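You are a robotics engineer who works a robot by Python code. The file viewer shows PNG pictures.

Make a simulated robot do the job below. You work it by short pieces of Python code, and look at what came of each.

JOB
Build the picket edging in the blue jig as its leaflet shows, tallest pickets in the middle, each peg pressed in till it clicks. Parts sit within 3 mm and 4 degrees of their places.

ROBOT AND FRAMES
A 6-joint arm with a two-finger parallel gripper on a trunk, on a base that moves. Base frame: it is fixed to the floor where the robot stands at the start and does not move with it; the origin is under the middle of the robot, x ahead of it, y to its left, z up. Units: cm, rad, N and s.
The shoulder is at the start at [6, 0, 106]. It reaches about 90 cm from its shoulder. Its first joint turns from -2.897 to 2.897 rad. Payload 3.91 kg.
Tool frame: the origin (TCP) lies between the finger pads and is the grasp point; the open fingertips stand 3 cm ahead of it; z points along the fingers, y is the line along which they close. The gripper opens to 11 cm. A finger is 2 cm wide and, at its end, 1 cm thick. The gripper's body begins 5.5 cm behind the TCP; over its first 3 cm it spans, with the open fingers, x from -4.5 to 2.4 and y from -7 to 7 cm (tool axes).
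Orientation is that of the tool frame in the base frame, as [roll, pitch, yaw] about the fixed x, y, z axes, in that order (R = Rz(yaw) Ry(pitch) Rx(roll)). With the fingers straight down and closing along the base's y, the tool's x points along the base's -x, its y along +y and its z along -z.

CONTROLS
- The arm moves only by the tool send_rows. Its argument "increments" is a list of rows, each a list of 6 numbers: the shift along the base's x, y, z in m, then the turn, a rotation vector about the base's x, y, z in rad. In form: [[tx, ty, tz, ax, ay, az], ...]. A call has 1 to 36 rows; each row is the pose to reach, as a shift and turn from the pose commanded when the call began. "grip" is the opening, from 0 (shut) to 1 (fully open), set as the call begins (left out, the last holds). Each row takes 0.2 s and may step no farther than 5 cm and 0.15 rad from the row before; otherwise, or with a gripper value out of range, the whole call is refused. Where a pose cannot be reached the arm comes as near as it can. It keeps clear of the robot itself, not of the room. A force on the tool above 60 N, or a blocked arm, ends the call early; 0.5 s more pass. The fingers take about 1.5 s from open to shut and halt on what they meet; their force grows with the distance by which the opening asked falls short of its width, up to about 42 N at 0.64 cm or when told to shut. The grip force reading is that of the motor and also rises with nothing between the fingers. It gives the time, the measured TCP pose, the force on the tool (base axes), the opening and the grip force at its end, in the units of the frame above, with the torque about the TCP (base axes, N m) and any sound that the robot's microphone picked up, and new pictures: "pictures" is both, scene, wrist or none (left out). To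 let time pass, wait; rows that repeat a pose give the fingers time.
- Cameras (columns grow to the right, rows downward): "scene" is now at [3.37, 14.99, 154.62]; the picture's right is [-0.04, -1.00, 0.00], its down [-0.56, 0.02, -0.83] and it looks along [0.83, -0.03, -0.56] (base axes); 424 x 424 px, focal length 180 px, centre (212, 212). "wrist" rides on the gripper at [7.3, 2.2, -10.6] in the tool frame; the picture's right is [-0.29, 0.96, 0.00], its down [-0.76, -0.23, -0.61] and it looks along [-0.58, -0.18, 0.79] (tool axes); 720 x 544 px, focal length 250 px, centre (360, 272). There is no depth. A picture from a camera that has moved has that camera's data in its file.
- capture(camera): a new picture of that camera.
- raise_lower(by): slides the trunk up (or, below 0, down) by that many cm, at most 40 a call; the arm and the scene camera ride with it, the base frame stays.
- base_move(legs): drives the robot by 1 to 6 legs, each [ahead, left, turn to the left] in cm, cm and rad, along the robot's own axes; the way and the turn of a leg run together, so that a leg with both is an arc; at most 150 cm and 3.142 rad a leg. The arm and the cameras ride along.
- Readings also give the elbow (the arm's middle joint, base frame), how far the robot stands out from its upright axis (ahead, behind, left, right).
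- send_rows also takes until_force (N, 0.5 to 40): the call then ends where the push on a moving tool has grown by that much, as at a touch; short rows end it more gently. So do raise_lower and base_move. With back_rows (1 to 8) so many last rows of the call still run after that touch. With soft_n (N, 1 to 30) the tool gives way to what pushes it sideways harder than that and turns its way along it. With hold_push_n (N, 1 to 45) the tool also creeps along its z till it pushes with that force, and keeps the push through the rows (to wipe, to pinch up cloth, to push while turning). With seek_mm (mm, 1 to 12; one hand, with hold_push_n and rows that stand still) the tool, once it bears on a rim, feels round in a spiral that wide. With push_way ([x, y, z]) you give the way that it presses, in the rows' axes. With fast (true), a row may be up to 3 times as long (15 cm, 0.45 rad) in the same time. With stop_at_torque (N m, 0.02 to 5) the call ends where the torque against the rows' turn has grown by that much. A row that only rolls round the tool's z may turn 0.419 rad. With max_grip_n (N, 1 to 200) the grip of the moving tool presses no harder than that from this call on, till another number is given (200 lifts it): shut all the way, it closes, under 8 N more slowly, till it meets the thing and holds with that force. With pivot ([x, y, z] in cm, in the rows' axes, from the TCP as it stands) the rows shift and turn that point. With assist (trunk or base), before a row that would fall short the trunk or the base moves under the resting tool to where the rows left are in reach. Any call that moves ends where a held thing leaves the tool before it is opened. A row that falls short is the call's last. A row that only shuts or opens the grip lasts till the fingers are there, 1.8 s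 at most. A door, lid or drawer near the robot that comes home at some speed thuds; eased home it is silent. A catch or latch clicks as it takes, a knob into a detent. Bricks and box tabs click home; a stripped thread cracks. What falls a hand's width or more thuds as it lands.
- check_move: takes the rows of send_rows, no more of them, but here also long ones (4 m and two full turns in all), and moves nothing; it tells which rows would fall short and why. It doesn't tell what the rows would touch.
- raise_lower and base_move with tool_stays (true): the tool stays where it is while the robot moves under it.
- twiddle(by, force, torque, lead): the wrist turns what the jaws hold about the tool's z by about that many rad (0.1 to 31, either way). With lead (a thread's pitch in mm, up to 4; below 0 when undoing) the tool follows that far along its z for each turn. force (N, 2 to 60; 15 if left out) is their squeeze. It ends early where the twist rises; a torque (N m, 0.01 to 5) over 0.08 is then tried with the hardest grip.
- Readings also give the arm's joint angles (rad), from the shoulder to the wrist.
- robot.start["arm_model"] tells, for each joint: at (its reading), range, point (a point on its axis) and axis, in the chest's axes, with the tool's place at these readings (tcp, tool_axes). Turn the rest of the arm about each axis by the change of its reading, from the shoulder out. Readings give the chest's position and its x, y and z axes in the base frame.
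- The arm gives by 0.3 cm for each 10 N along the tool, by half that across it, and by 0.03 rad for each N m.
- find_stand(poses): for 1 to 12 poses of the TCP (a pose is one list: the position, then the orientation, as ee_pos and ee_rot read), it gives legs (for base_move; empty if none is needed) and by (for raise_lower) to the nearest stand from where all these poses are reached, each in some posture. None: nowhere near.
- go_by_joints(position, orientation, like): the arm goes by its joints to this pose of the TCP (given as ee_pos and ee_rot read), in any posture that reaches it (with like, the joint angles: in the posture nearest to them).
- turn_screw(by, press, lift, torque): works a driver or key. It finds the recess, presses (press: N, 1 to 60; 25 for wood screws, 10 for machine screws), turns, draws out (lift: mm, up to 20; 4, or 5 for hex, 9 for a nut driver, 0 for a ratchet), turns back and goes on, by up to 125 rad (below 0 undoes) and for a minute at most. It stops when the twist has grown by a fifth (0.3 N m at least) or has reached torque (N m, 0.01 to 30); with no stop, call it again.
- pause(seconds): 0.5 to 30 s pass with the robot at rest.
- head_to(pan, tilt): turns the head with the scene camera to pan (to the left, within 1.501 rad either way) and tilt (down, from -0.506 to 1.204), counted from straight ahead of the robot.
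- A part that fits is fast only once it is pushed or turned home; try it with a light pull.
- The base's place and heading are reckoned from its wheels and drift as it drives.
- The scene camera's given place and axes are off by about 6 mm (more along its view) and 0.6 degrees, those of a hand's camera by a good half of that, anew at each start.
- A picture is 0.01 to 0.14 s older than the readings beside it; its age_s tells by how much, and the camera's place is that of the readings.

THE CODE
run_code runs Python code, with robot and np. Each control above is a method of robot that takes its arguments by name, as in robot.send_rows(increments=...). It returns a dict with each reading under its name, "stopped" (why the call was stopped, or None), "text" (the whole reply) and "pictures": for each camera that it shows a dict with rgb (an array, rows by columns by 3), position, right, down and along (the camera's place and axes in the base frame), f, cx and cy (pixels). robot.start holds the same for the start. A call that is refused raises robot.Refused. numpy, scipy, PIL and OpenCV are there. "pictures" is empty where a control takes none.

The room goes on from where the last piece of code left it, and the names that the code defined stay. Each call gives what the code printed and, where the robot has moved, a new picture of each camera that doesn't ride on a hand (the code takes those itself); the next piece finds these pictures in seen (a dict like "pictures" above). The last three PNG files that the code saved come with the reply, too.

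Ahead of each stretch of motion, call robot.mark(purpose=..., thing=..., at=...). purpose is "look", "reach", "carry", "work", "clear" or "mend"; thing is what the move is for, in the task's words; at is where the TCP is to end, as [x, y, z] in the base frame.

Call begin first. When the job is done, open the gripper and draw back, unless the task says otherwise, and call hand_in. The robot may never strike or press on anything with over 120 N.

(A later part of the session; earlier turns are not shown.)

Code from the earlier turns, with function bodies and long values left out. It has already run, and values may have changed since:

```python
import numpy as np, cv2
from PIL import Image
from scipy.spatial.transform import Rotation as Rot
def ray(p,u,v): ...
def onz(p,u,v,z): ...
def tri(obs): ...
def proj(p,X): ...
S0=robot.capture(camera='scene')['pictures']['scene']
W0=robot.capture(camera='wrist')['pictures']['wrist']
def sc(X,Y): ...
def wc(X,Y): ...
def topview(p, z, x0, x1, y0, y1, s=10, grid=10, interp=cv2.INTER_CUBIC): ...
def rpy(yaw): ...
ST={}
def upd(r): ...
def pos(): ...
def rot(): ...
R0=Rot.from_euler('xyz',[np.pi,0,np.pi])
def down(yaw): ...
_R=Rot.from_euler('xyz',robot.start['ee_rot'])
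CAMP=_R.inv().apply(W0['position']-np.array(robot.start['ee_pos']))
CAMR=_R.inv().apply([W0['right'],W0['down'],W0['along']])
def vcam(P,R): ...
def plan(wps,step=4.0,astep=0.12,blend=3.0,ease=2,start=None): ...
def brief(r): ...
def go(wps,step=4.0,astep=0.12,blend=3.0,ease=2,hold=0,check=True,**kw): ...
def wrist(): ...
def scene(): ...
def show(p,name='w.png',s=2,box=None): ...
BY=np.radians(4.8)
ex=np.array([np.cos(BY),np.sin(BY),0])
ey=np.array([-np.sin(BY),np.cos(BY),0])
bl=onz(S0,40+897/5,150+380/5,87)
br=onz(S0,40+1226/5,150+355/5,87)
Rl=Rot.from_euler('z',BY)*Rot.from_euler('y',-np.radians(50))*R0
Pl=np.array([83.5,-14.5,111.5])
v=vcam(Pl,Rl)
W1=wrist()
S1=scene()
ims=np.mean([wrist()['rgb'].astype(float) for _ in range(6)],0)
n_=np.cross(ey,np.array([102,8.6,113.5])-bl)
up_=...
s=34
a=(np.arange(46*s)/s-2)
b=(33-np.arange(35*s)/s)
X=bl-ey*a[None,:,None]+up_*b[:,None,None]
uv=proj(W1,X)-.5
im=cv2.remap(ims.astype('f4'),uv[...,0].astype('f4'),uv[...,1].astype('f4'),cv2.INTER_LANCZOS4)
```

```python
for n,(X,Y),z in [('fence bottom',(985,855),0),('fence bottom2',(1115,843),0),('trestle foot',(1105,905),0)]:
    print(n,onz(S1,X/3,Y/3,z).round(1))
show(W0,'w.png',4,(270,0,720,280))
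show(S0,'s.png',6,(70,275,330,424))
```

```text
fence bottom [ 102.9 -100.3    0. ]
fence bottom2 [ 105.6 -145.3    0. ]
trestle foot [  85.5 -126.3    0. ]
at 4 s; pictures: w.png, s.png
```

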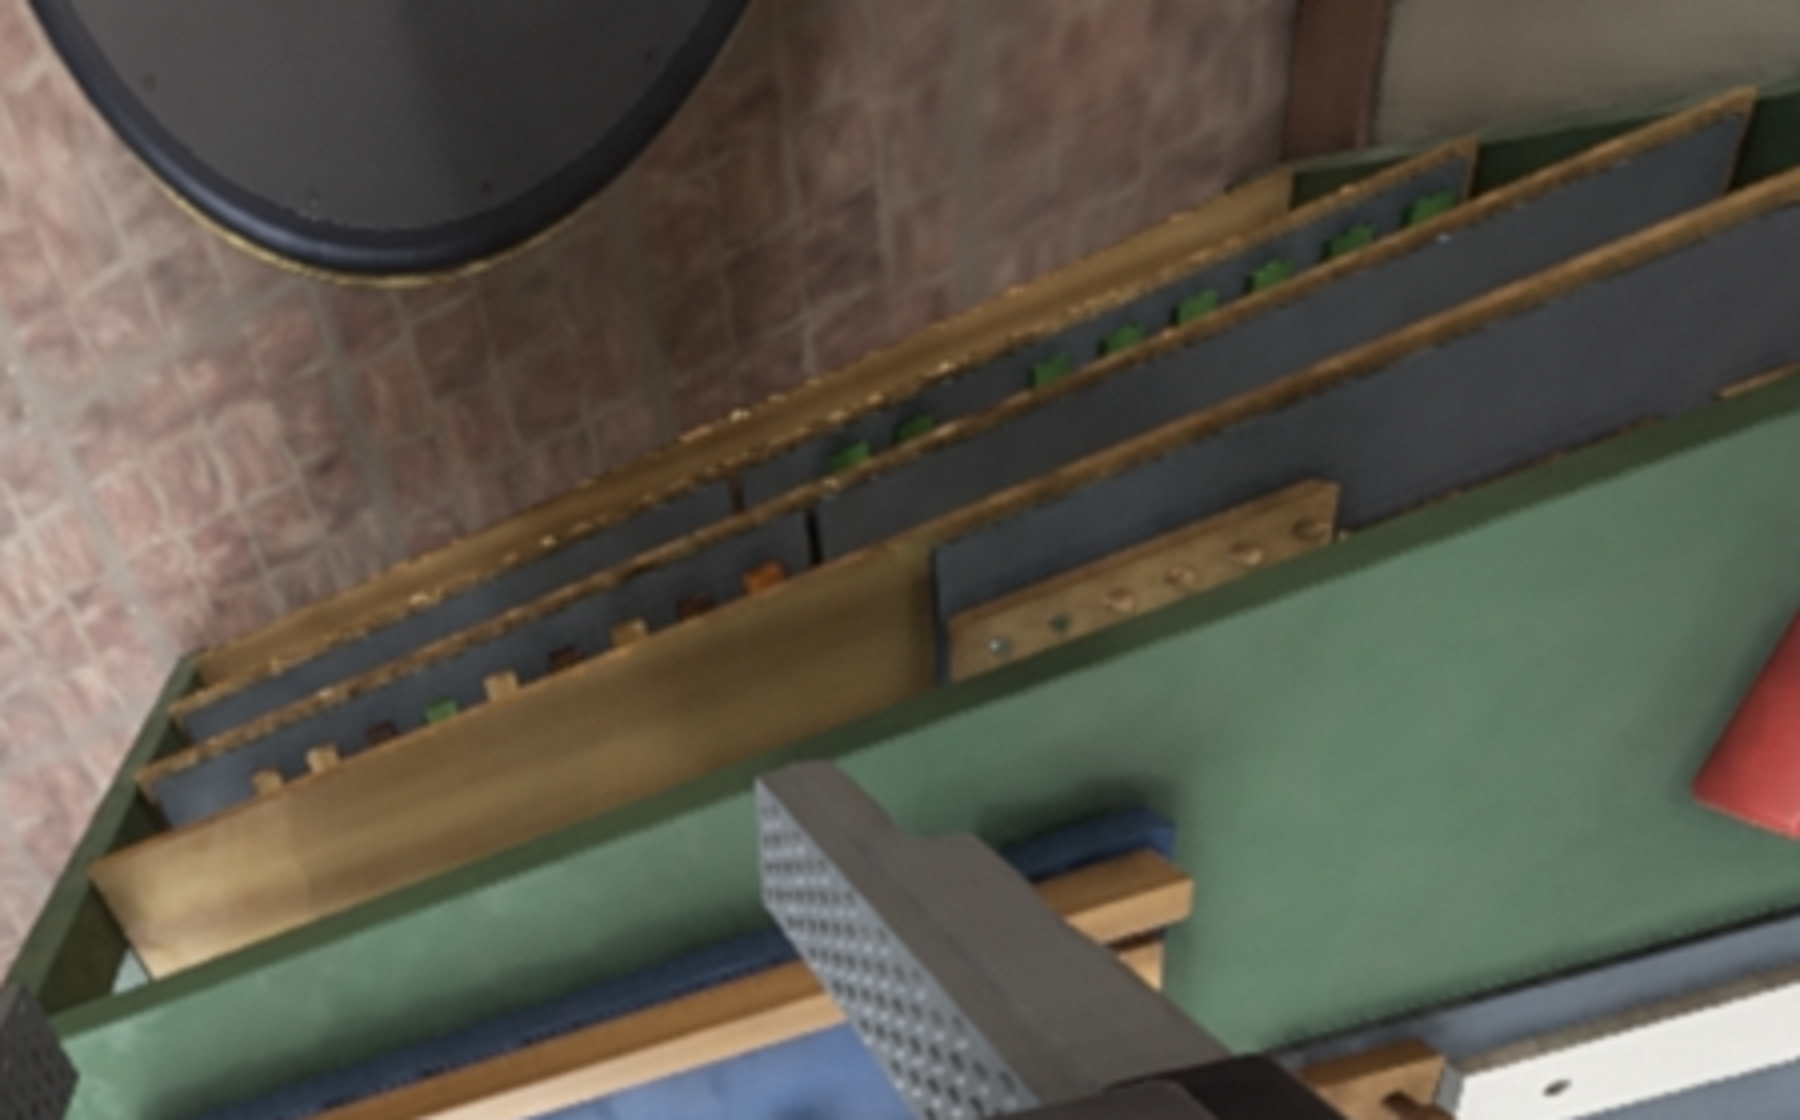

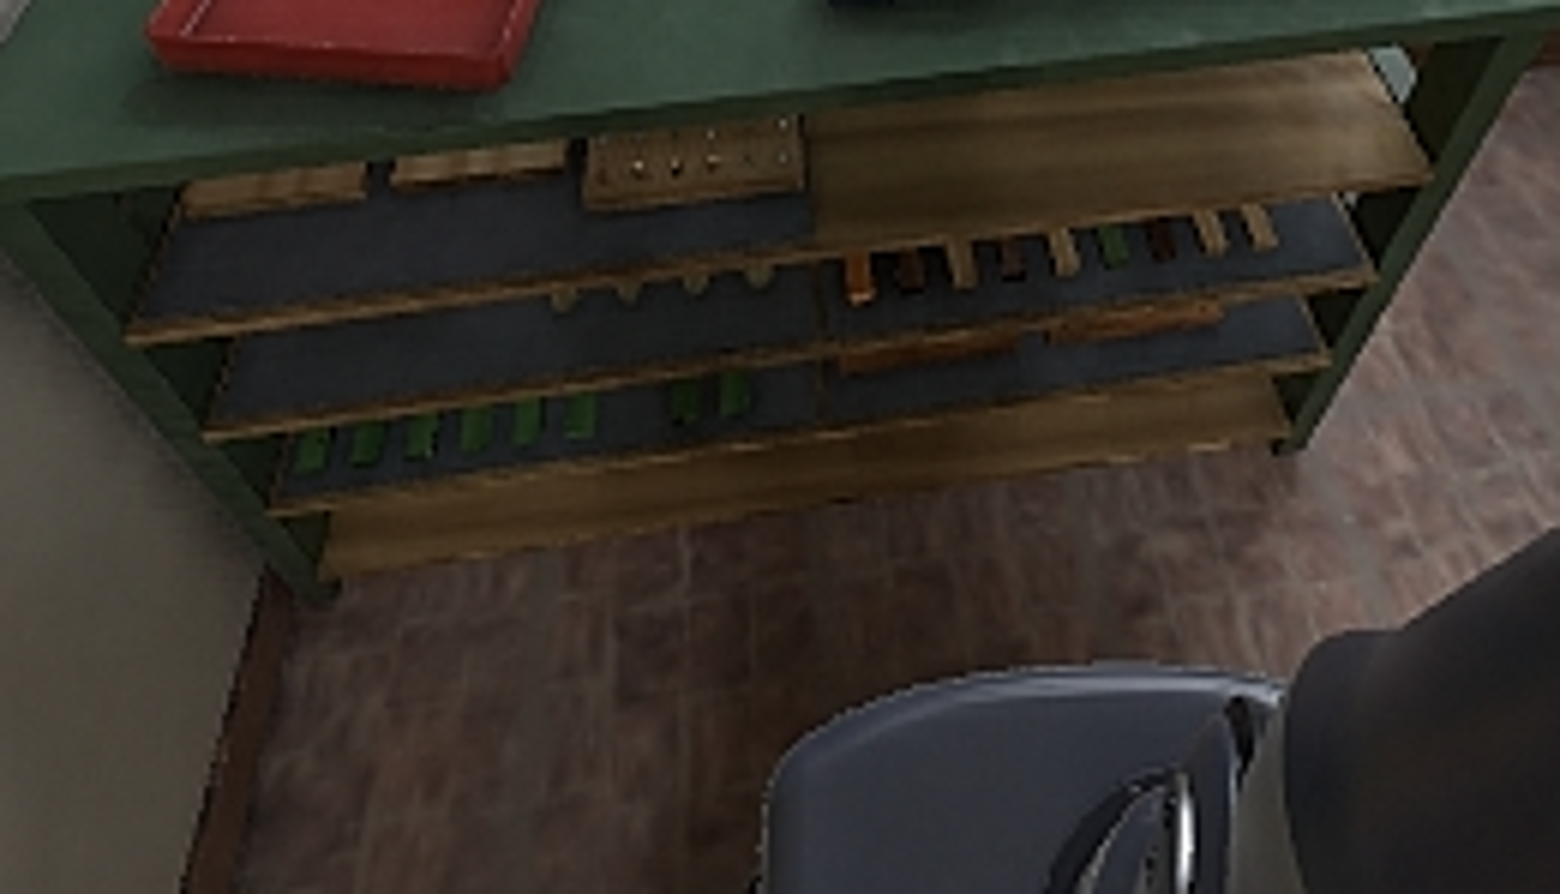

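```python
def w4(X,Y): return (W0,270+X/4,Y/4)
def s6(X,Y): return (S0,70+X/6,275+Y/6)
O=np.array([41.8,72.3,0])
for n,a,b in [('sh1 R',w4(90,870),s6(1434,180)),('sh2 R',w4(137,775),s6(1378,280)),('sh3 R',w4(170,710),s6(1330,362)),('sh4 R',w4(195,657),s6(1290,438)),
              ('sh2 L',w4(1755,90),s6(203,437)),('sh3 L',w4(1476,138),s6(268,514)),('sh4 L',w4(1287,168),s6(318,582)),('mat1',w4(936,548),s6(815,236)),('mat2',w4(808,510),s6(820,340))]:
    X,e=tri([a,b]); print(n,X.round(1),np.round(e[0],2),'u',round((X-O)@ex,1))
rim=[(30,0),(80,90),(150,178),(230,240),(320,275),(400,280),(500,258),(600,190),(680,100),(748,0)]
for z in [5,10,15,20,25,30,35]:
    P=np.array([onz(*w4(*q),z) for q in rim])[:,:2]
    A=np.c_[2*P,np.ones(len(P))]; c=np.linalg.lstsq(A,(P**2).sum(1),rcond=None)[0]; print(z,c[:2].round(1),np.sqrt(c[2]+c[:2]@c[:2]).round(1),P[:,0].max().round(1))
```

```text
sh1 R [ 54.6 -39.7  57.4] 0.41 u 3.4
sh2 R [ 53.9 -38.9  40.3] 0.43 u 2.8
sh3 R [ 54.1 -38.9  21.4] 0.39 u 2.9
sh4 R [ 54.  -39.    1.4] 0.44 u 2.8
sh2 L [43.1 69.7 44.1] 0.12 u 1.1
sh3 L [43.2 69.7 25.9] 0.16 u 1.1
sh4 L [43.2 70.3  6.2] 0.17 u 1.2
mat1 [48.5 16.5 63.7] 0.19 u 2.0
mat2 [49.2 16.5 43.6] 0.33 u 2.7
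5 [-4.2  1.6] 33.4 29.2
10 [-2.8  1.1] 32.0 29.2
15 [-1.4  0.5] 30.6 29.2
20 [0. 0.] 29.2 29.3
25 [ 1.4 -0.5] 27.8 29.3
30 [ 2.9 -1. ] 26.4 29.4
35 [ 4.3 -1.5] 25.1 29.4
at 4 s; pictures: none, as the robot has not moved
```

```python
O=np.array([41.8,72.3,0]); O=O-ey*((O-np.array([68,-8,0]))@ey)
def uvz(X): X=np.asarray(X,float); return np.stack([(X-O)@ex,(X-O)@ey,X[...,2]],-1)
def xyz(u,v,z): return O+ex*u+ey*v+np.array([0,0,z])
def onv(p,U,V,v):
    d=ray(p,U,V); return p['position']+d*(v-uvz(p['position'])[1])/(d@ey)
print(O,uvz([36.2,77.4,0]),uvz([0,0,0]))
c=onv(W1,1295/2,537/2,89); print('shelf far wall corner',uvz(c))
for n,q in [('far front',(454,374)),('near front',(212,617)),('near back',(0,630))]:
    print(n,uvz(onz(S1,q[0]/3,q[1]/3,c[2])).round(1))
print(uvz(tri([(S1,454/3,374/3),(W1,1207/2,552/2)])[0]))
```

```text
[48.6792171  -9.62241147  0.        ] [-5.15360301 87.7614456   0.        ] [-47.70330959  13.66203622   0.        ]
shelf far wall corner [143.35200523  89.         130.27935846]
far front [131.6  59.8 130.3]
near front [-1.000e-01  5.940e+01  1.303e+02]
near back [ -0.2  75.6 130.3]
[125.01055637  59.83883043 129.15403401]
at 4 s; pictures: none, as the robot has not moved
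```

```python
P=xyz(5,6,110); Rr=Rot.from_euler('z',BY)*Rot.from_euler('y',-np.radians(0))*R0
v=vcam(P,Rr); print(proj(v,np.array([xyz(7,23,90),xyz(7,-23,90),xyz(30,23,89),xyz(30,-23,89)])).round())
P=xyz(13,2,109)
v=vcam(P,Rr); print(proj(v,np.array([xyz(7,23,90),xyz(7,-23,90),xyz(30,23,89),xyz(30,-23,89)])).round())
```

```text
[[516. 136.]
 [168. 243.]
 [503. 285.]
 [257. 336.]]
[[579.  20.]
 [140. 181.]
 [538. 242.]
 [251. 309.]]
at 4 s; pictures: none, as the robot has not moved
```

```python
VIEWS={}
def snap(name,n=4):
    ps=[wrist() for _ in range(n)]; p=dict(ps[0]); p['rgb']=np.mean([q['rgb'].astype(float) for q in ps],0).round().astype('u1')
    p['ee']=(pos(),rot()); p['base']=ST['robot x, y, heading']; VIEWS[name]=p; return p
P=xyz(12.5,6,108)
robot.mark(purpose='reach',thing='rail',at=list(P))
r=go([(P,down(BY))],step=4.0)
p=snap('jig0'); show(p,'w.png',2.4,(40,0,700,360))
S2=scene()
```

```text
t 6.1 pos [60.21, -2.38, 108.01] rot [-3.136, 0.007, -3.063] F [0.3, 0.3, 0.3] T [0.02, 0.0, -0.02] gap 11.01 gf 0.0 stopped None
    joints allow a turn about the tool's z of: [3.142, -2.793]
at 6 s; pictures: scene, w.png
```

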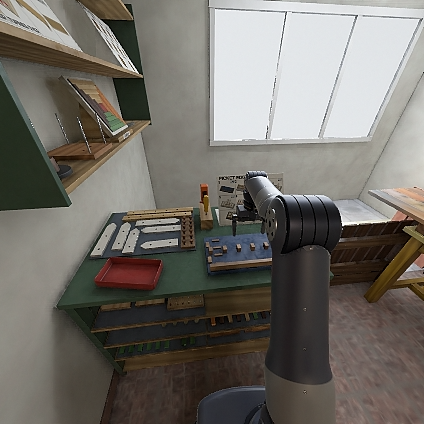

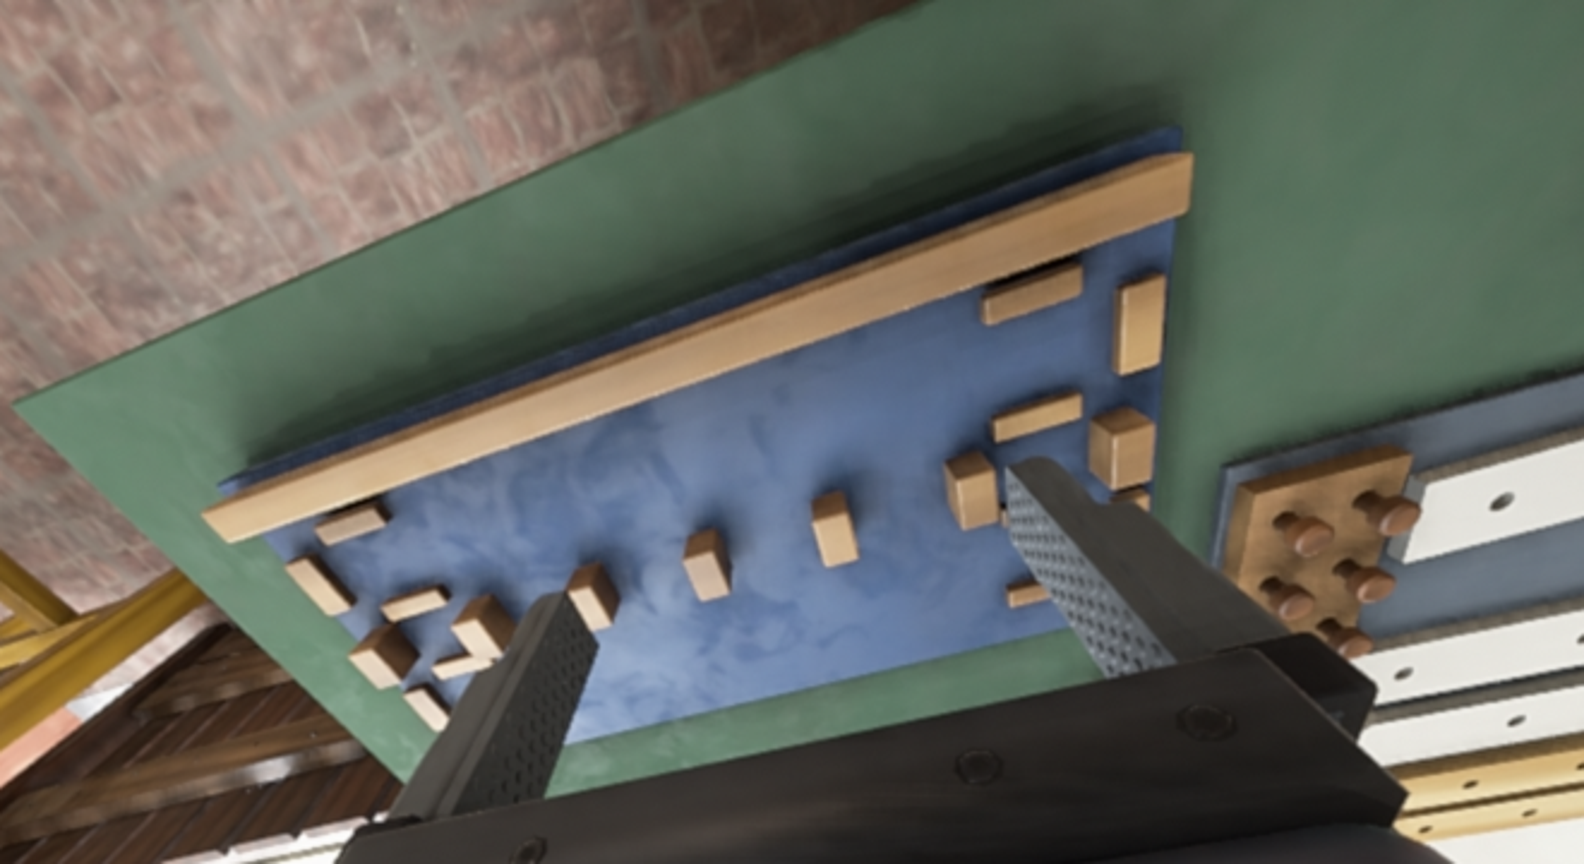

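```python
def btop(p,z,u0,u1,v0,v1,s=20,grid=5,frame=None,gain=1):
    O_,ex_,ey_=(O,ex,ey) if frame is None else frame
    H=int((u1-u0)*s);Wd=int((v1-v0)*s)
    us=u1-(np.arange(H)+.5)/s; vs=v1-(np.arange(Wd)+.5)/s
    X=O_*[1,1,0]+us[:,None,None]*ex_+vs[None,:,None]*ey_+np.array([0,0,z])
    uv=proj(p,X)-0.5
    bad=((X-p['position'])@p['along'])<0.5; uv[bad]=-100
    im=cv2.remap(p['rgb'],uv[...,0].astype('f4'),uv[...,1].astype('f4'),cv2.INTER_CUBIC)
    im=np.ascontiguousarray(np.clip(im*float(gain),0,255).astype('u1'))
    if grid:
        for x in np.arange(np.ceil(u0/grid)*grid,u1,grid):
            r_=int((u1-x)*s); cv2.putText(im,'%g'%x,(2,r_+4),0,0.45,(255,255,0),1)
            for y in np.arange(np.ceil(v0/grid)*grid,v1,grid):
                cv2.drawMarker(im,(int((v1-y)*s),r_),(255,0,0),cv2.MARKER_CROSS,5,1)
        for y in np.arange(np.ceil(v0/grid)*grid,v1,grid):
            cv2.putText(im,'%g'%y,(int((v1-y)*s)-10,14),0,0.45,(255,255,0),1)
    return im
def sv(im,n='t.png'): Image.fromarray(im).save(n)
J0=VIEWS['jig0']
def j(X,Y): return (J0,40+X/2.4,Y/2.4)
for n,a,b in [('table FR',j(15,405),(S0,998/3,828/3)),('hole',j(1502,501),sc(651,462)),('hole',j(1502,501),wc(1318,544)),('barL',j(1190,212),wc(1133,457))]:
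    X,e=tri([a,b]); print(n,uvz(X).round(2),np.round(e[0],2))
for q in [(15,405),(300,277),(600,143),(920,0)]: print(uvz(onz(*j(*q),87)).round(2))
sv(btop(J0,91,-3,36,-30,36,23))
```

```text
table FR [  1.7  -32.84  84.66] 0.34
hole [28.69 41.97 88.32] 0.13
hole [29.1  42.41 87.98] 0.04
barL [10.17 23.45 90.65] 0.08
[  2.   -30.45  87.  ]
[  1.72 -12.45  87.  ]
[ 1.51  2.56 87.  ]
[ 1.32 15.43 87.  ]
at 6 s; pictures: t.png
```

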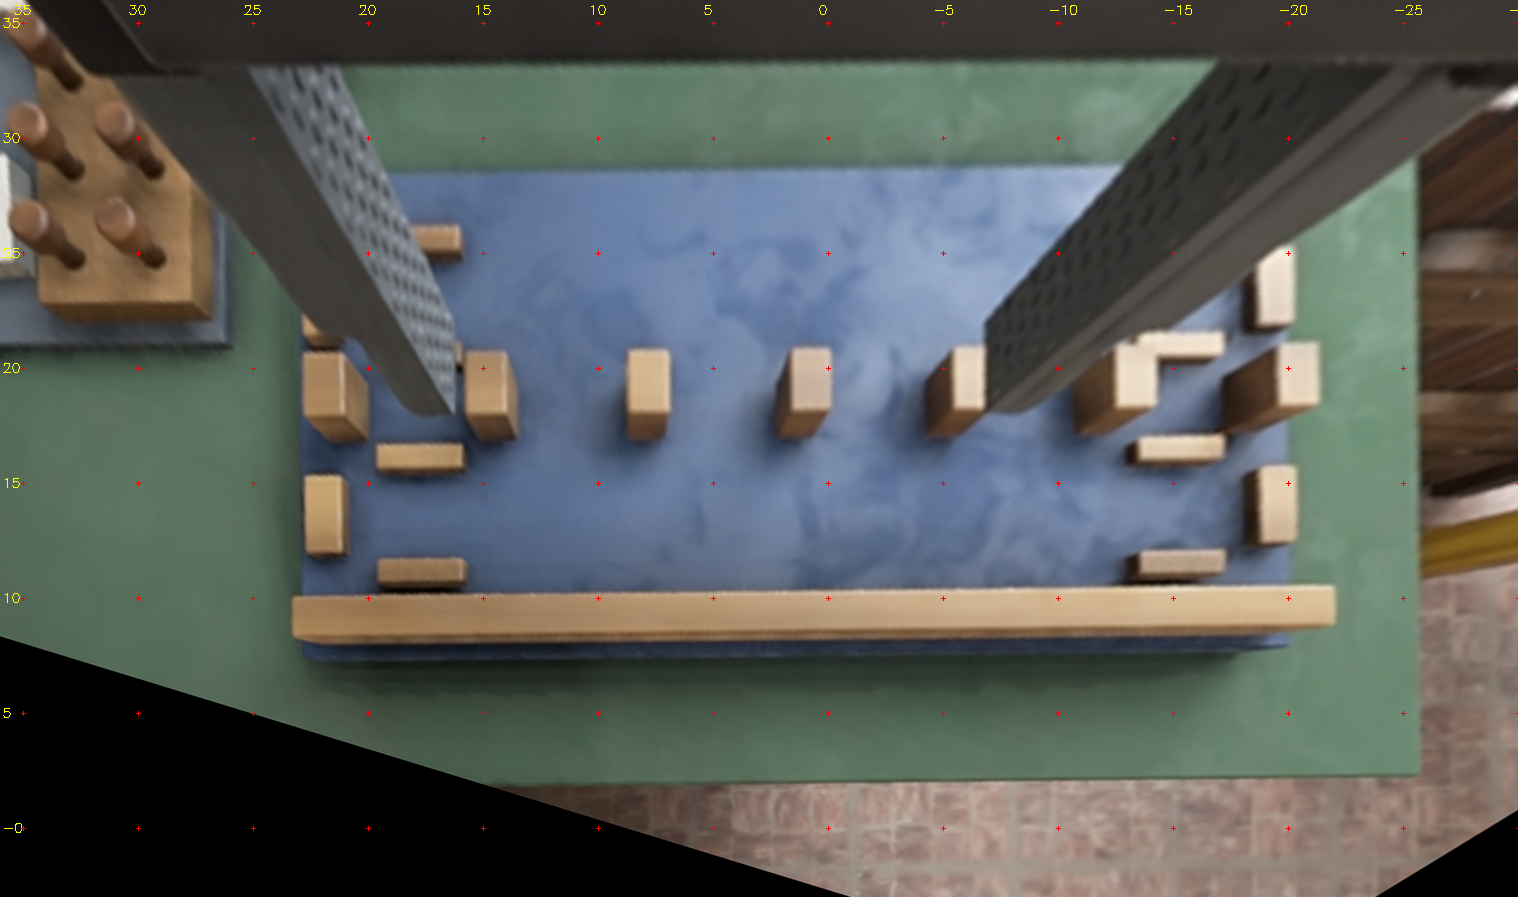

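```python
def leg_to(P,h):
    x,y,h0=ST['robot x, y, heading']; d=np.array(P[:2])-[x,y]; t=h-h0; a=h0+t/2
    k=1 if abs(t)<1e-6 else (t/2)/np.sin(t/2)
    return [float(k*(d[0]*np.cos(a)+d[1]*np.sin(a))),float(k*(-d[0]*np.sin(a)+d[1]*np.cos(a))),float(t)]
T=xyz(-29.6,42,0); leg=leg_to(T,np.radians(5.6)); print(T,leg,ST['robot x, y, heading'])
robot.mark(purpose='reach',thing='rail',at=list(xyz(30,40,108)))
r=upd(robot.base_move(legs=[leg])); print(r['text'])
S3=r['pictures']['scene']; p=snap('mat0'); show(p,'w.png',2.2,(0,0,720,400))
```

```text
[15.66855904 29.75342446  0.        ] [17.384933355157415, 28.966010499095425, 0.09473843811168245] [-0.23, -0.04, 0.003]
time_s: 8.4
ee_pos: [76.79, 33.18, 108.13]
ee_rot: [-3.139, 0.008, -2.966]
contact_force: [-0.6, -0.9, -0.8]
torque: [-0.01, 0.01, -0.01]
finger_gap: 11.01
grasp_force: 0.0
joint angles: [0.044, 0.698, 0.0, 0.998, -0.003, 1.438, -0.124]
elbow: [43.5, 31.51, 135.96]
trunk travel left (down, up): [-50.0, 9.0]
robot x, y, heading: [16.32, 29.74, 0.1]
stands out: [64.8, 29.6, 29.6, 29.6]
chest position: [16.72, 29.96, 105.88]
chest axes: [[0.9955, 0.0952, -0.0008], [-0.0952, 0.9955, 0.0], [0.0008, 0.0001, 1.0]]
head pan, tilt: [-0.035, 0.593]
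at 8 s; pictures: scene, w.png
```

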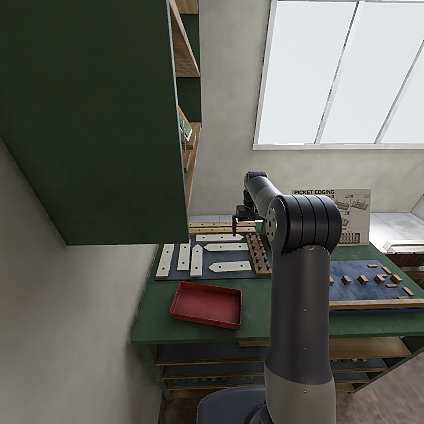

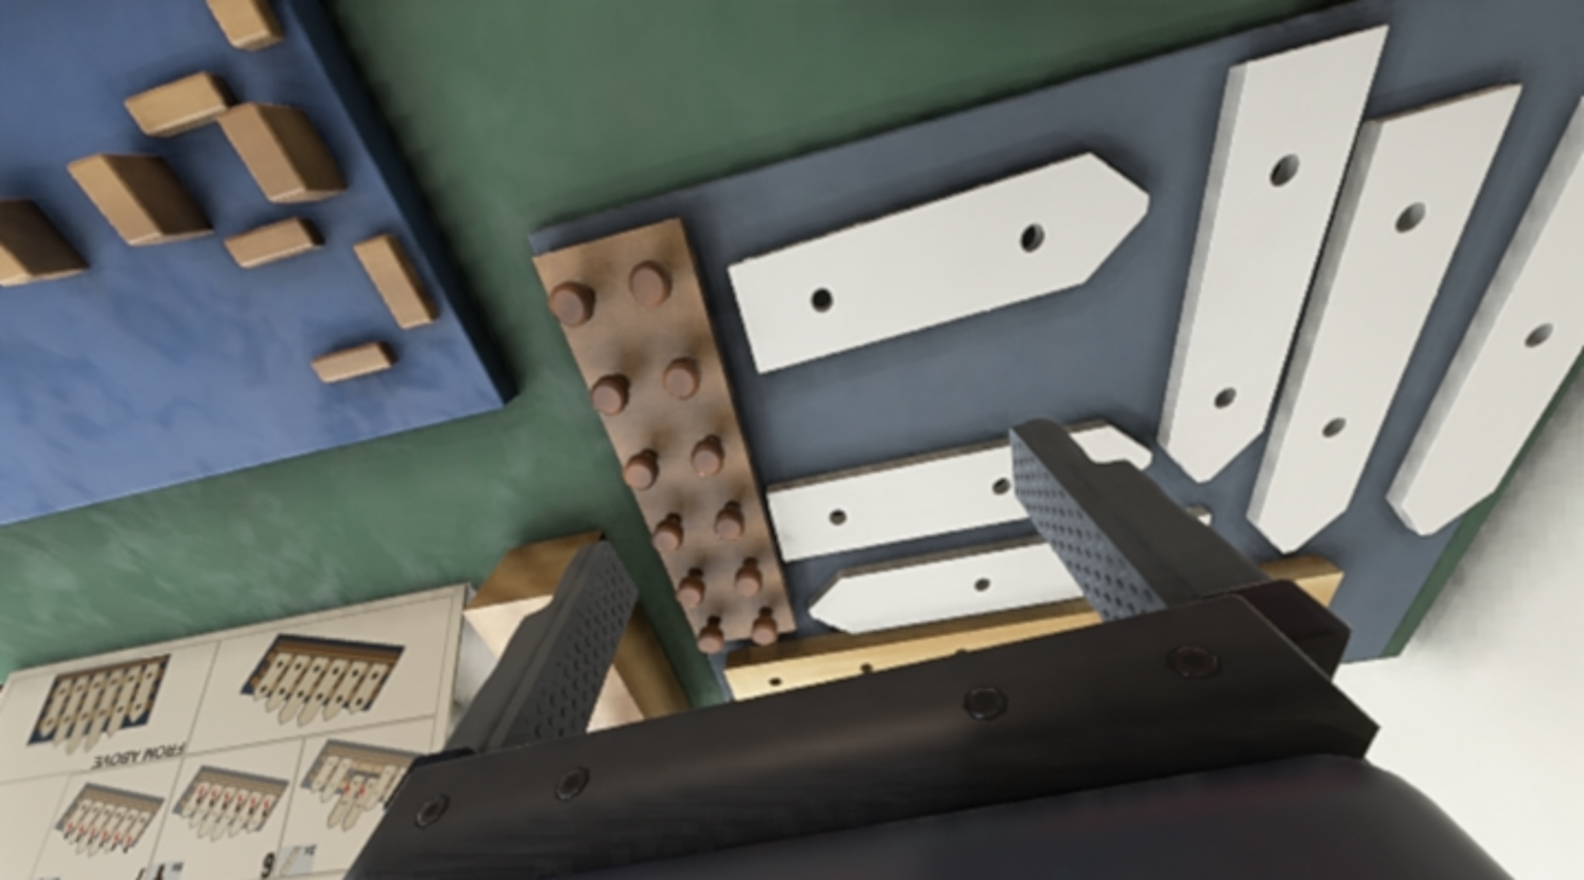

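```python
M0=VIEWS['mat0']
def m(X,Y): return (M0,X/2.2,Y/2.2)
for n,a,b in [('hole s1',m(821,299),j(1502,501)),('hole m1',m(838,517),j(1403,673)),('hole t2',m(982,584),j(1516,720)),('rail h1',m(775,682),j(1470,784)),('peg00',m(569,305),j(1312,538)),('peg01',m(649,284),j(1400,518)),('post6',m(270,200),j(1112,488)),('pegblk',m(533,258),j(1252,490))]:
    X,e=tri([a,b]); print(n,uvz(X).round(2),np.round(e[0],2))
print(uvz(ST['chest position']))
sv(btop(M0,88.3,15,62,15,88,21))
sv(btop(S3,88.3,-5,68,10,90,17),'s.png')
```

```text
hole s1 [29.18 42.32 88.08] 0.14
hole m1 [41.47 41.29 88.03] 0.14
hole t2 [48.6  50.19 88.1 ] 0.15
rail h1 [42.21 37.52 98.25] 1.97
peg00 [26.67 31.06 90.67] 0.14
peg01 [26.62 34.92 90.75] 0.12
post6 [20.67 21.01 91.01] 0.13
pegblk [24.65 29.34 88.16] 0.23
[-28.5349608   42.11786874 105.88      ]
at 8 s; pictures: t.png, s.png
```

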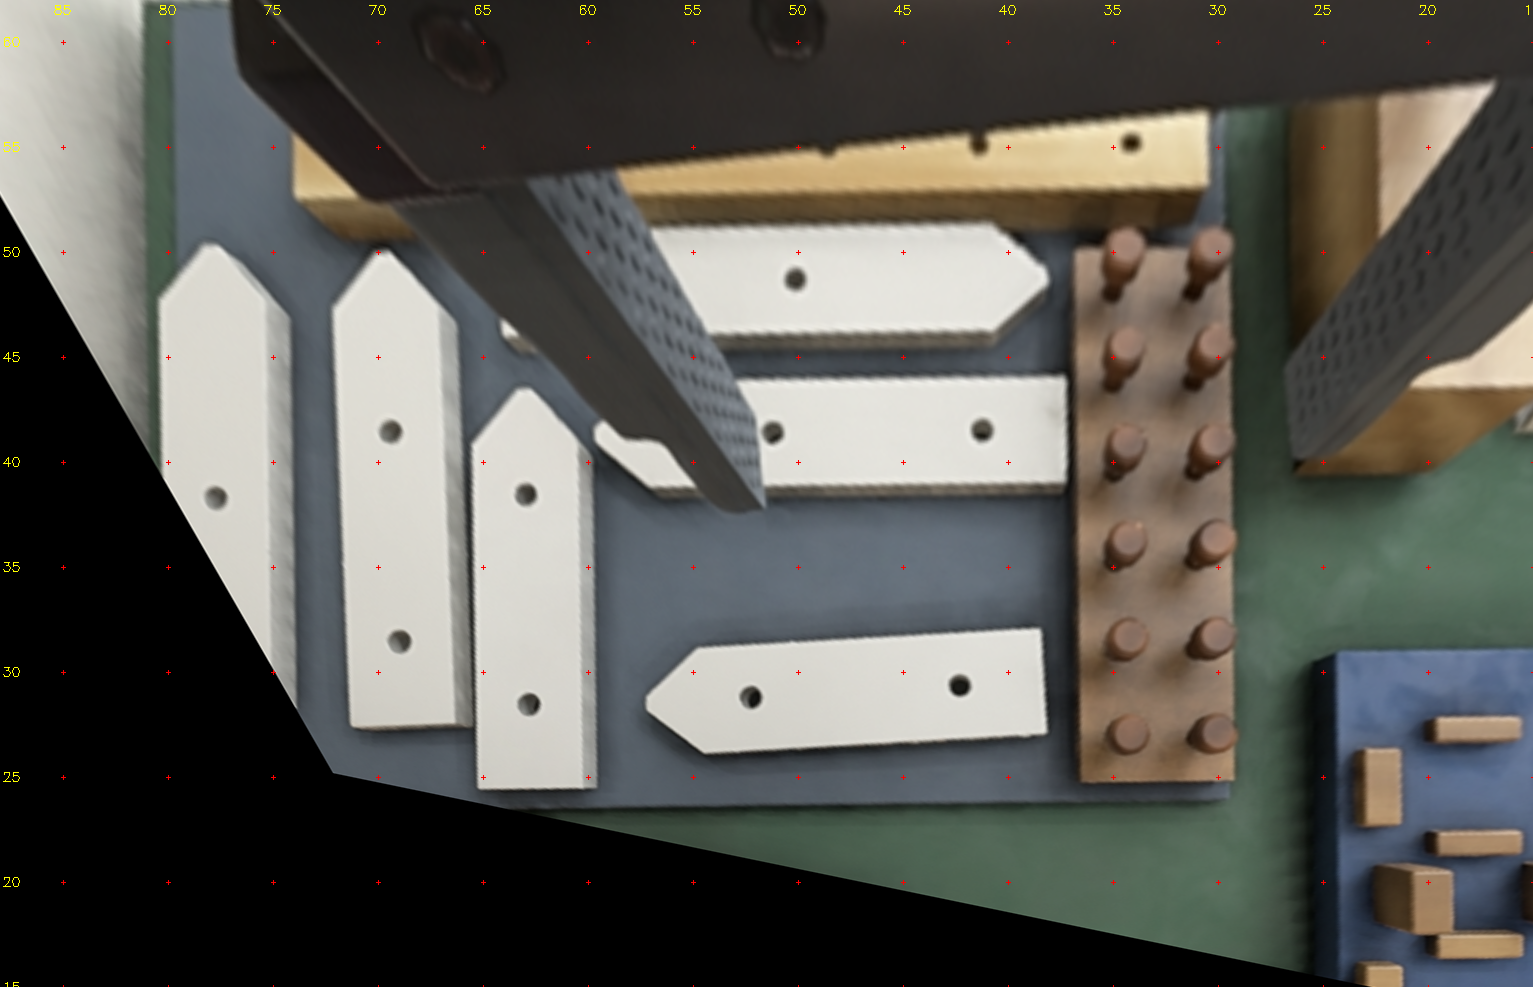

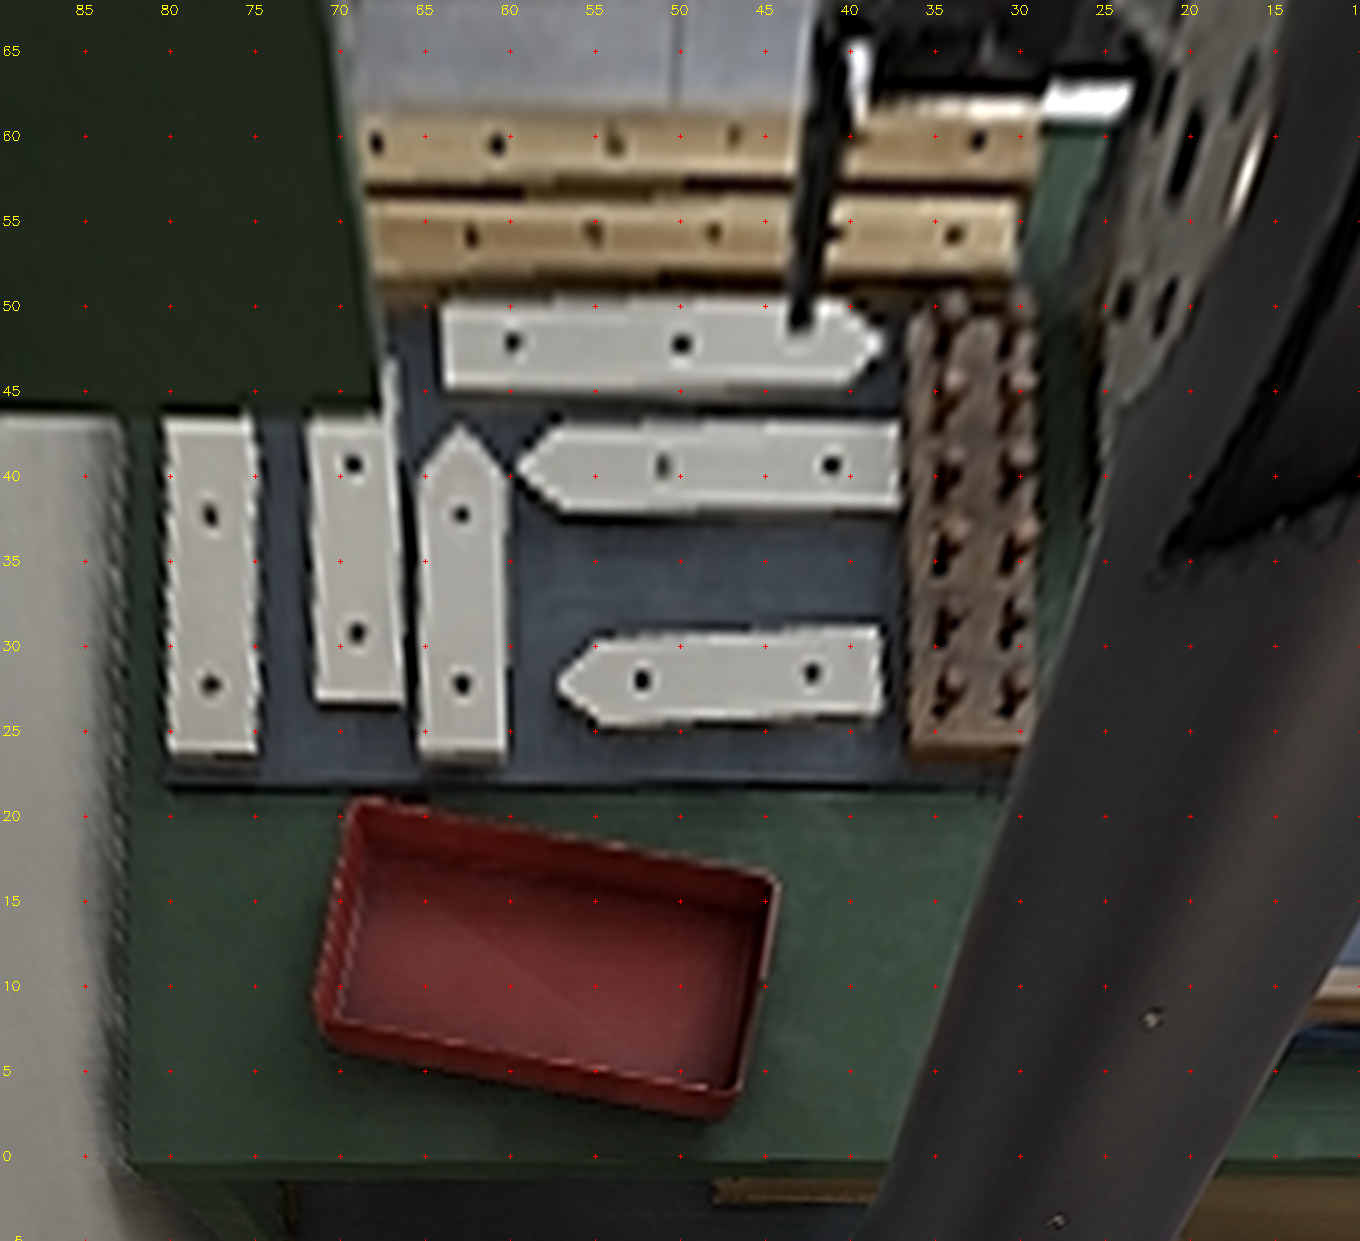

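```python
def overlay(p,segs,box,s,name=None,pts=None,col=(255,0,0),gain=1):
    im=np.array(Image.fromarray(np.clip(p['rgb']*float(gain),0,255).astype('u1')).crop(box).resize((int((box[2]-box[0])*s),int((box[3]-box[1])*s)),Image.BICUBIC))
    for sg in segs:
        q=(proj(p,np.array(sg))-box[:2])*s-0.5
        cv2.polylines(im,[np.round(q*16).astype(np.int32)],False,col,1,cv2.LINE_AA,4)
    if pts is not None:
        for q in (proj(p,np.array(pts))-box[:2])*s-0.5: cv2.drawMarker(im,(int(round(q[0])),int(round(q[1]))),(0,255,0),cv2.MARKER_CROSS,9,1)
    if name: sv(im,name)
    return im
def fingersegs(P,R,gap):
    out=[]
    for s_ in (1,-1):
        y=s_*gap/2
        out.append(P+R.apply([[1,y,-3],[1,y,3],[-1,y,3],[-1,y,-3]]))
        out.append(P+R.apply([[1,y,3],[1,y+s_,3],[1,y+s_,0]]))
    return out
a=overlay(J0,fingersegs(*J0['ee'],11.01),(440,175,560,295),7,gain=1.5)
b=overlay(M0,fingersegs(*M0['ee'],11.01),(200,230,320,350),7,gain=2)
sv(np.hstack([b,a]))
a=overlay(W1,[],(440,175,560,295),7,gain=2)
b=overlay(W1,[],(200,230,320,350),7,gain=2.5)
sv(np.hstack([b,a]),'w.png')
```

```text
at 8 s; pictures: t.png, w.png
```

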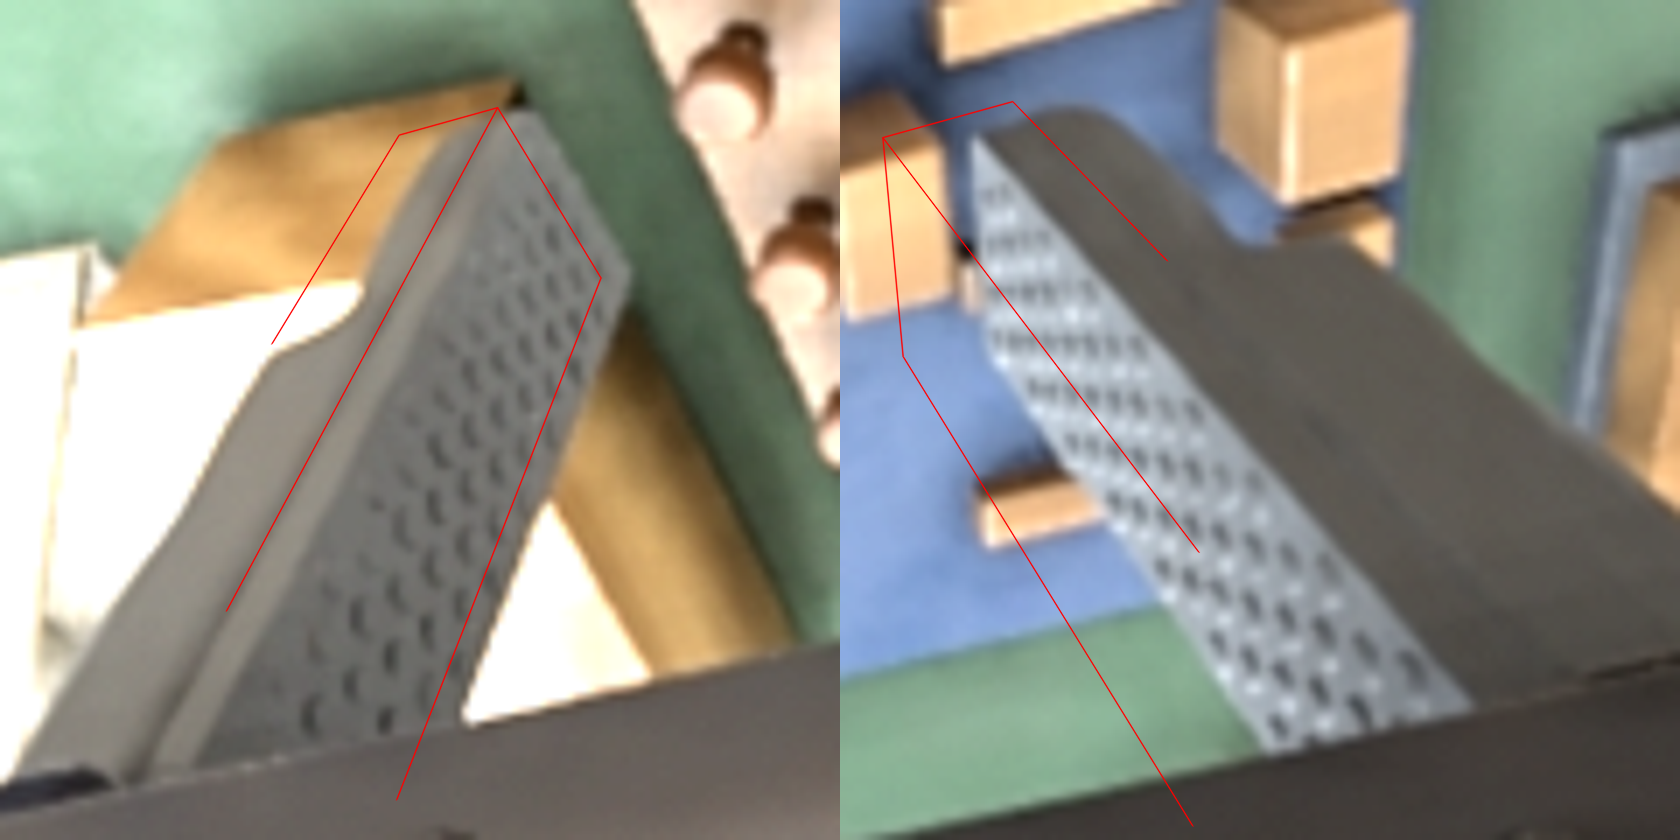

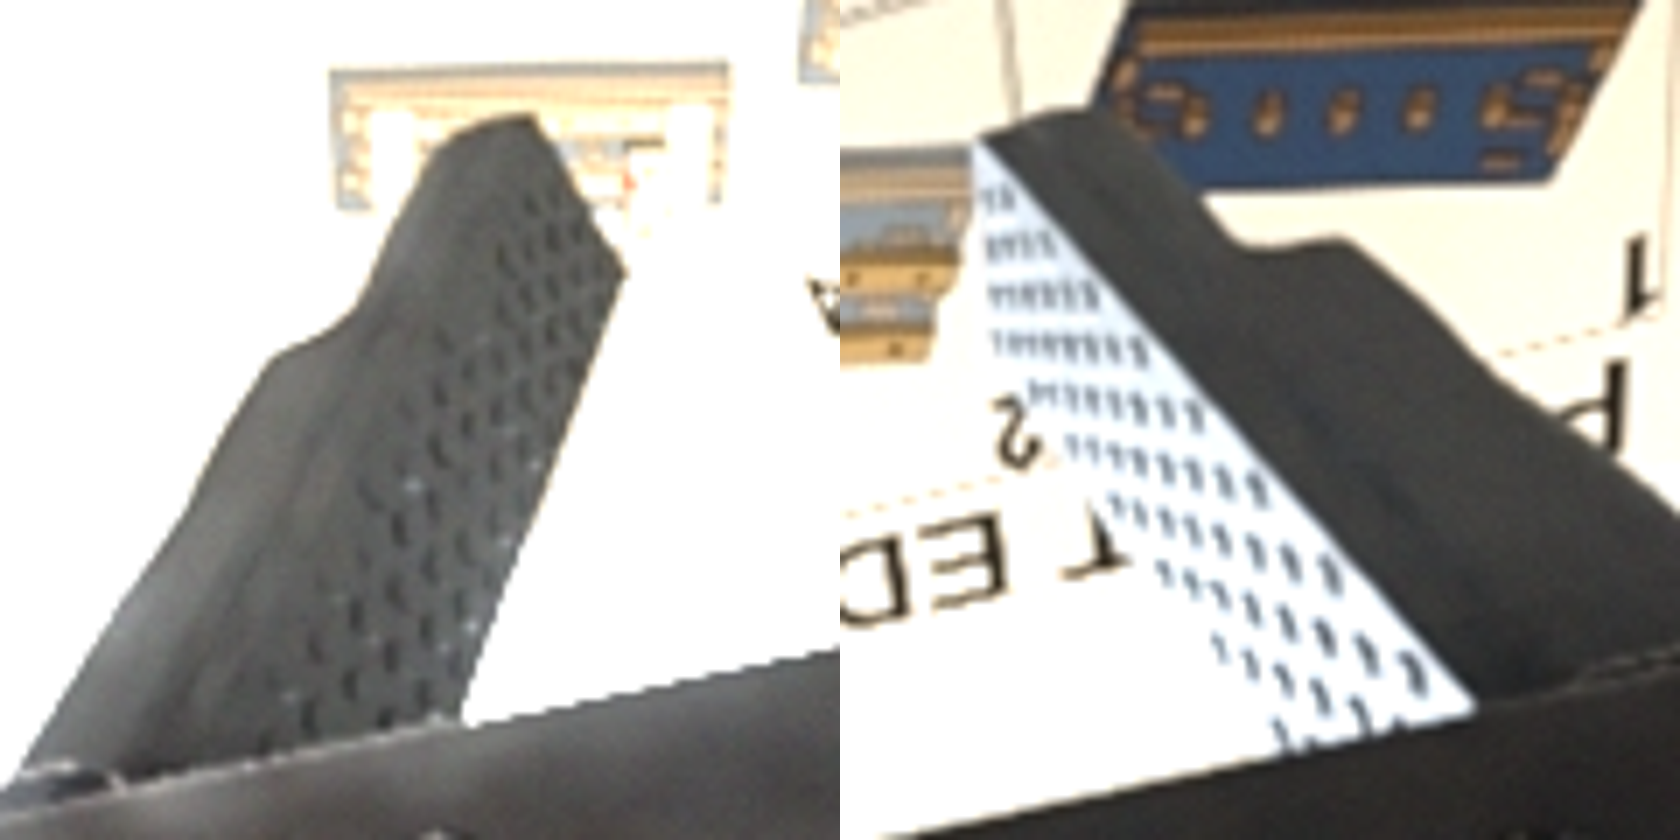

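```python
from scipy.optimize import least_squares
for n,p in VIEWS.items():
    P,R=p['ee']; print(n,R.inv().apply(p['position']-P).round(3),R.inv().apply([p['right'],p['down'],p['along']]).round(4).tolist())
for i in range(3):
    r=robot.capture(camera='wrist'); print({k:v for k,v in r.items() if k not in('pictures',)}, r['pictures']['wrist']['position'])
tips=np.array([[1,5.505,3],[-1,5.505,3],[1,-5.505,3],[-1,-5.505,3]]); tuv=np.array([[459.3,194.6],[461.1,225.7],[276.1,246.4],[289.7,268.9]])
P,R=M0['ee']; CP0=R.inv().apply(M0['position']-P); CR0=R.inv().apply([M0['right'],M0['down'],M0['along']])
def tcam(x):
    a=Rot.from_rotvec(x[3:6]).apply(CR0); return dict(position=CP0+x[:3],right=a[0],down=a[1],along=a[2],f=249.6,cx=360.,cy=272.)
f=lambda x: np.r_[(proj(tcam(x),tips)-tuv).ravel()/0.7,x[:3]/0.3,x[3:]/0.006]
s=least_squares(f,np.zeros(6)); print(s.x.round(4),(proj(tcam(s.x),tips)-tuv).round(2))
```

```text
jig0 [  7.159   2.356 -10.634] [[-0.2875, 0.9578, -0.0], [-0.7615, -0.2285, -0.6064], [-0.5809, -0.1743, 0.7952]]
mat0 [  7.245   2.228 -10.454] [[-0.2906, 0.9568, -0.0001], [-0.7589, -0.2305, -0.6091], [-0.5827, -0.177, 0.7931]]
{'stopped': None, 'text': 'taken', 'taken': ''} [ 69.18  34.12 118.52]
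{'stopped': None, 'text': 'taken', 'taken': ''} [ 69.18  34.12 118.52]
{'stopped': None, 'text': 'taken', 'taken': ''} [ 69.18  34.12 118.52]
[-0.0241 -0.3803  0.2461  0.0016 -0.0012  0.0013] [[-0.33 -0.42]
 [-0.06  0.6 ]
 [-0.37 -1.15]
 [ 0.75  1.06]]
at 8 s; pictures: none, as the robot has not moved
```

```python
def lean(yaw,th,az=None):
    # fingers down with yaw, then tips swung outward by th toward azimuth az (default bench depth)
    az=BY if az is None else az
    return Rot.from_rotvec(-th*np.array([-np.sin(az),np.cos(az),0]))*down(yaw)
def tip2tcp(T,R): return np.array(T)-3*R.apply([0,0,1])
def shoulder():
    c=np.array(ST['chest position']); a=np.array(ST['chest axes']); return c+5.98*a[0]
def reach(P,R):
    return np.linalg.norm(np.array(P)-20.5*R.apply([0,0,1])-shoulder())
def elbow(P,R):
    w=np.array(P)-20.5*R.apply([0,0,1]); s=shoulder(); d=w-s; L=np.linalg.norm(d); a=(36.5**2-33.7**2+L*L)/(2*L); h=np.sqrt(max(0,36.5**2-a*a))
    e=d/L; up=np.array([0,0,1.])-e*e[2]; up/=np.linalg.norm(up); return s+a*e+h*up
print(reach(pos(),rot()),elbow(pos(),rot()),ST['elbow'])
Rg=lean(BY+np.radians(0.6)-np.pi/2,np.radians(19))
Pg=tip2tcp(xyz(54,51.5,88),Rg); Pp=Pg-6.5*Rg.apply([0,0,1])
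print(reach(Pg,Rg),reach(Pp,Rg),uvz(elbow(Pp,Rg)))
print(robot.check_move(increments=plan([(Pp,Rg),(Pg,Rg)]))['text'])
```

```text
58.60961164965417 [ 43.70697317  31.57205336 135.68693208] [43.5, 31.51, 135.96]
69.66636886997398 68.24532682961666 [ 10.99710213  46.86556997 119.46234887]
every row is in reach
at 8 s; pictures: scene
```

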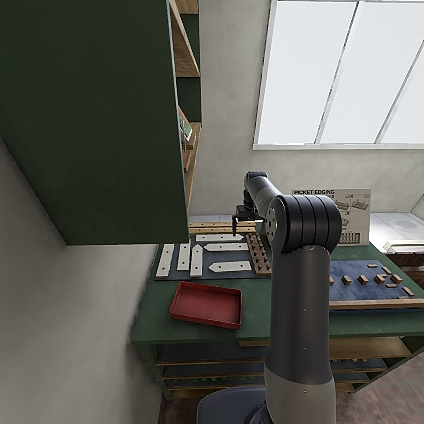

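```python
robot.mark(purpose='reach',thing='rail',at=list(Pp))
r=go([(Pp,Rg)],step=3.5,astep=0.13,grip=0.43,hold=1)
print(ST['joint angles'],ST['chest position'])
p=snap('rail_pre'); show(p,'w.png',2.2,(0,0,720,400))
S4=scene(); show(S4,'s.png',8,(140,160,320,290))
```

```text
t 12.0 pos [94.97, 46.12, 96.77] rot [2.81, 0.004, 1.664] F [0.0, 0.5, -0.3] T [-0.02, 0.06, -0.01] gap 4.79 gf 0.1 stopped None
    joints allow a turn about the tool's z of: [1.222, -4.712]
[-0.131, 1.267, 0.0, 0.319, -0.049, 1.225, 1.71] [16.69, 29.9, 106.01]
at 12 s; pictures: scene, w.png, s.png
```

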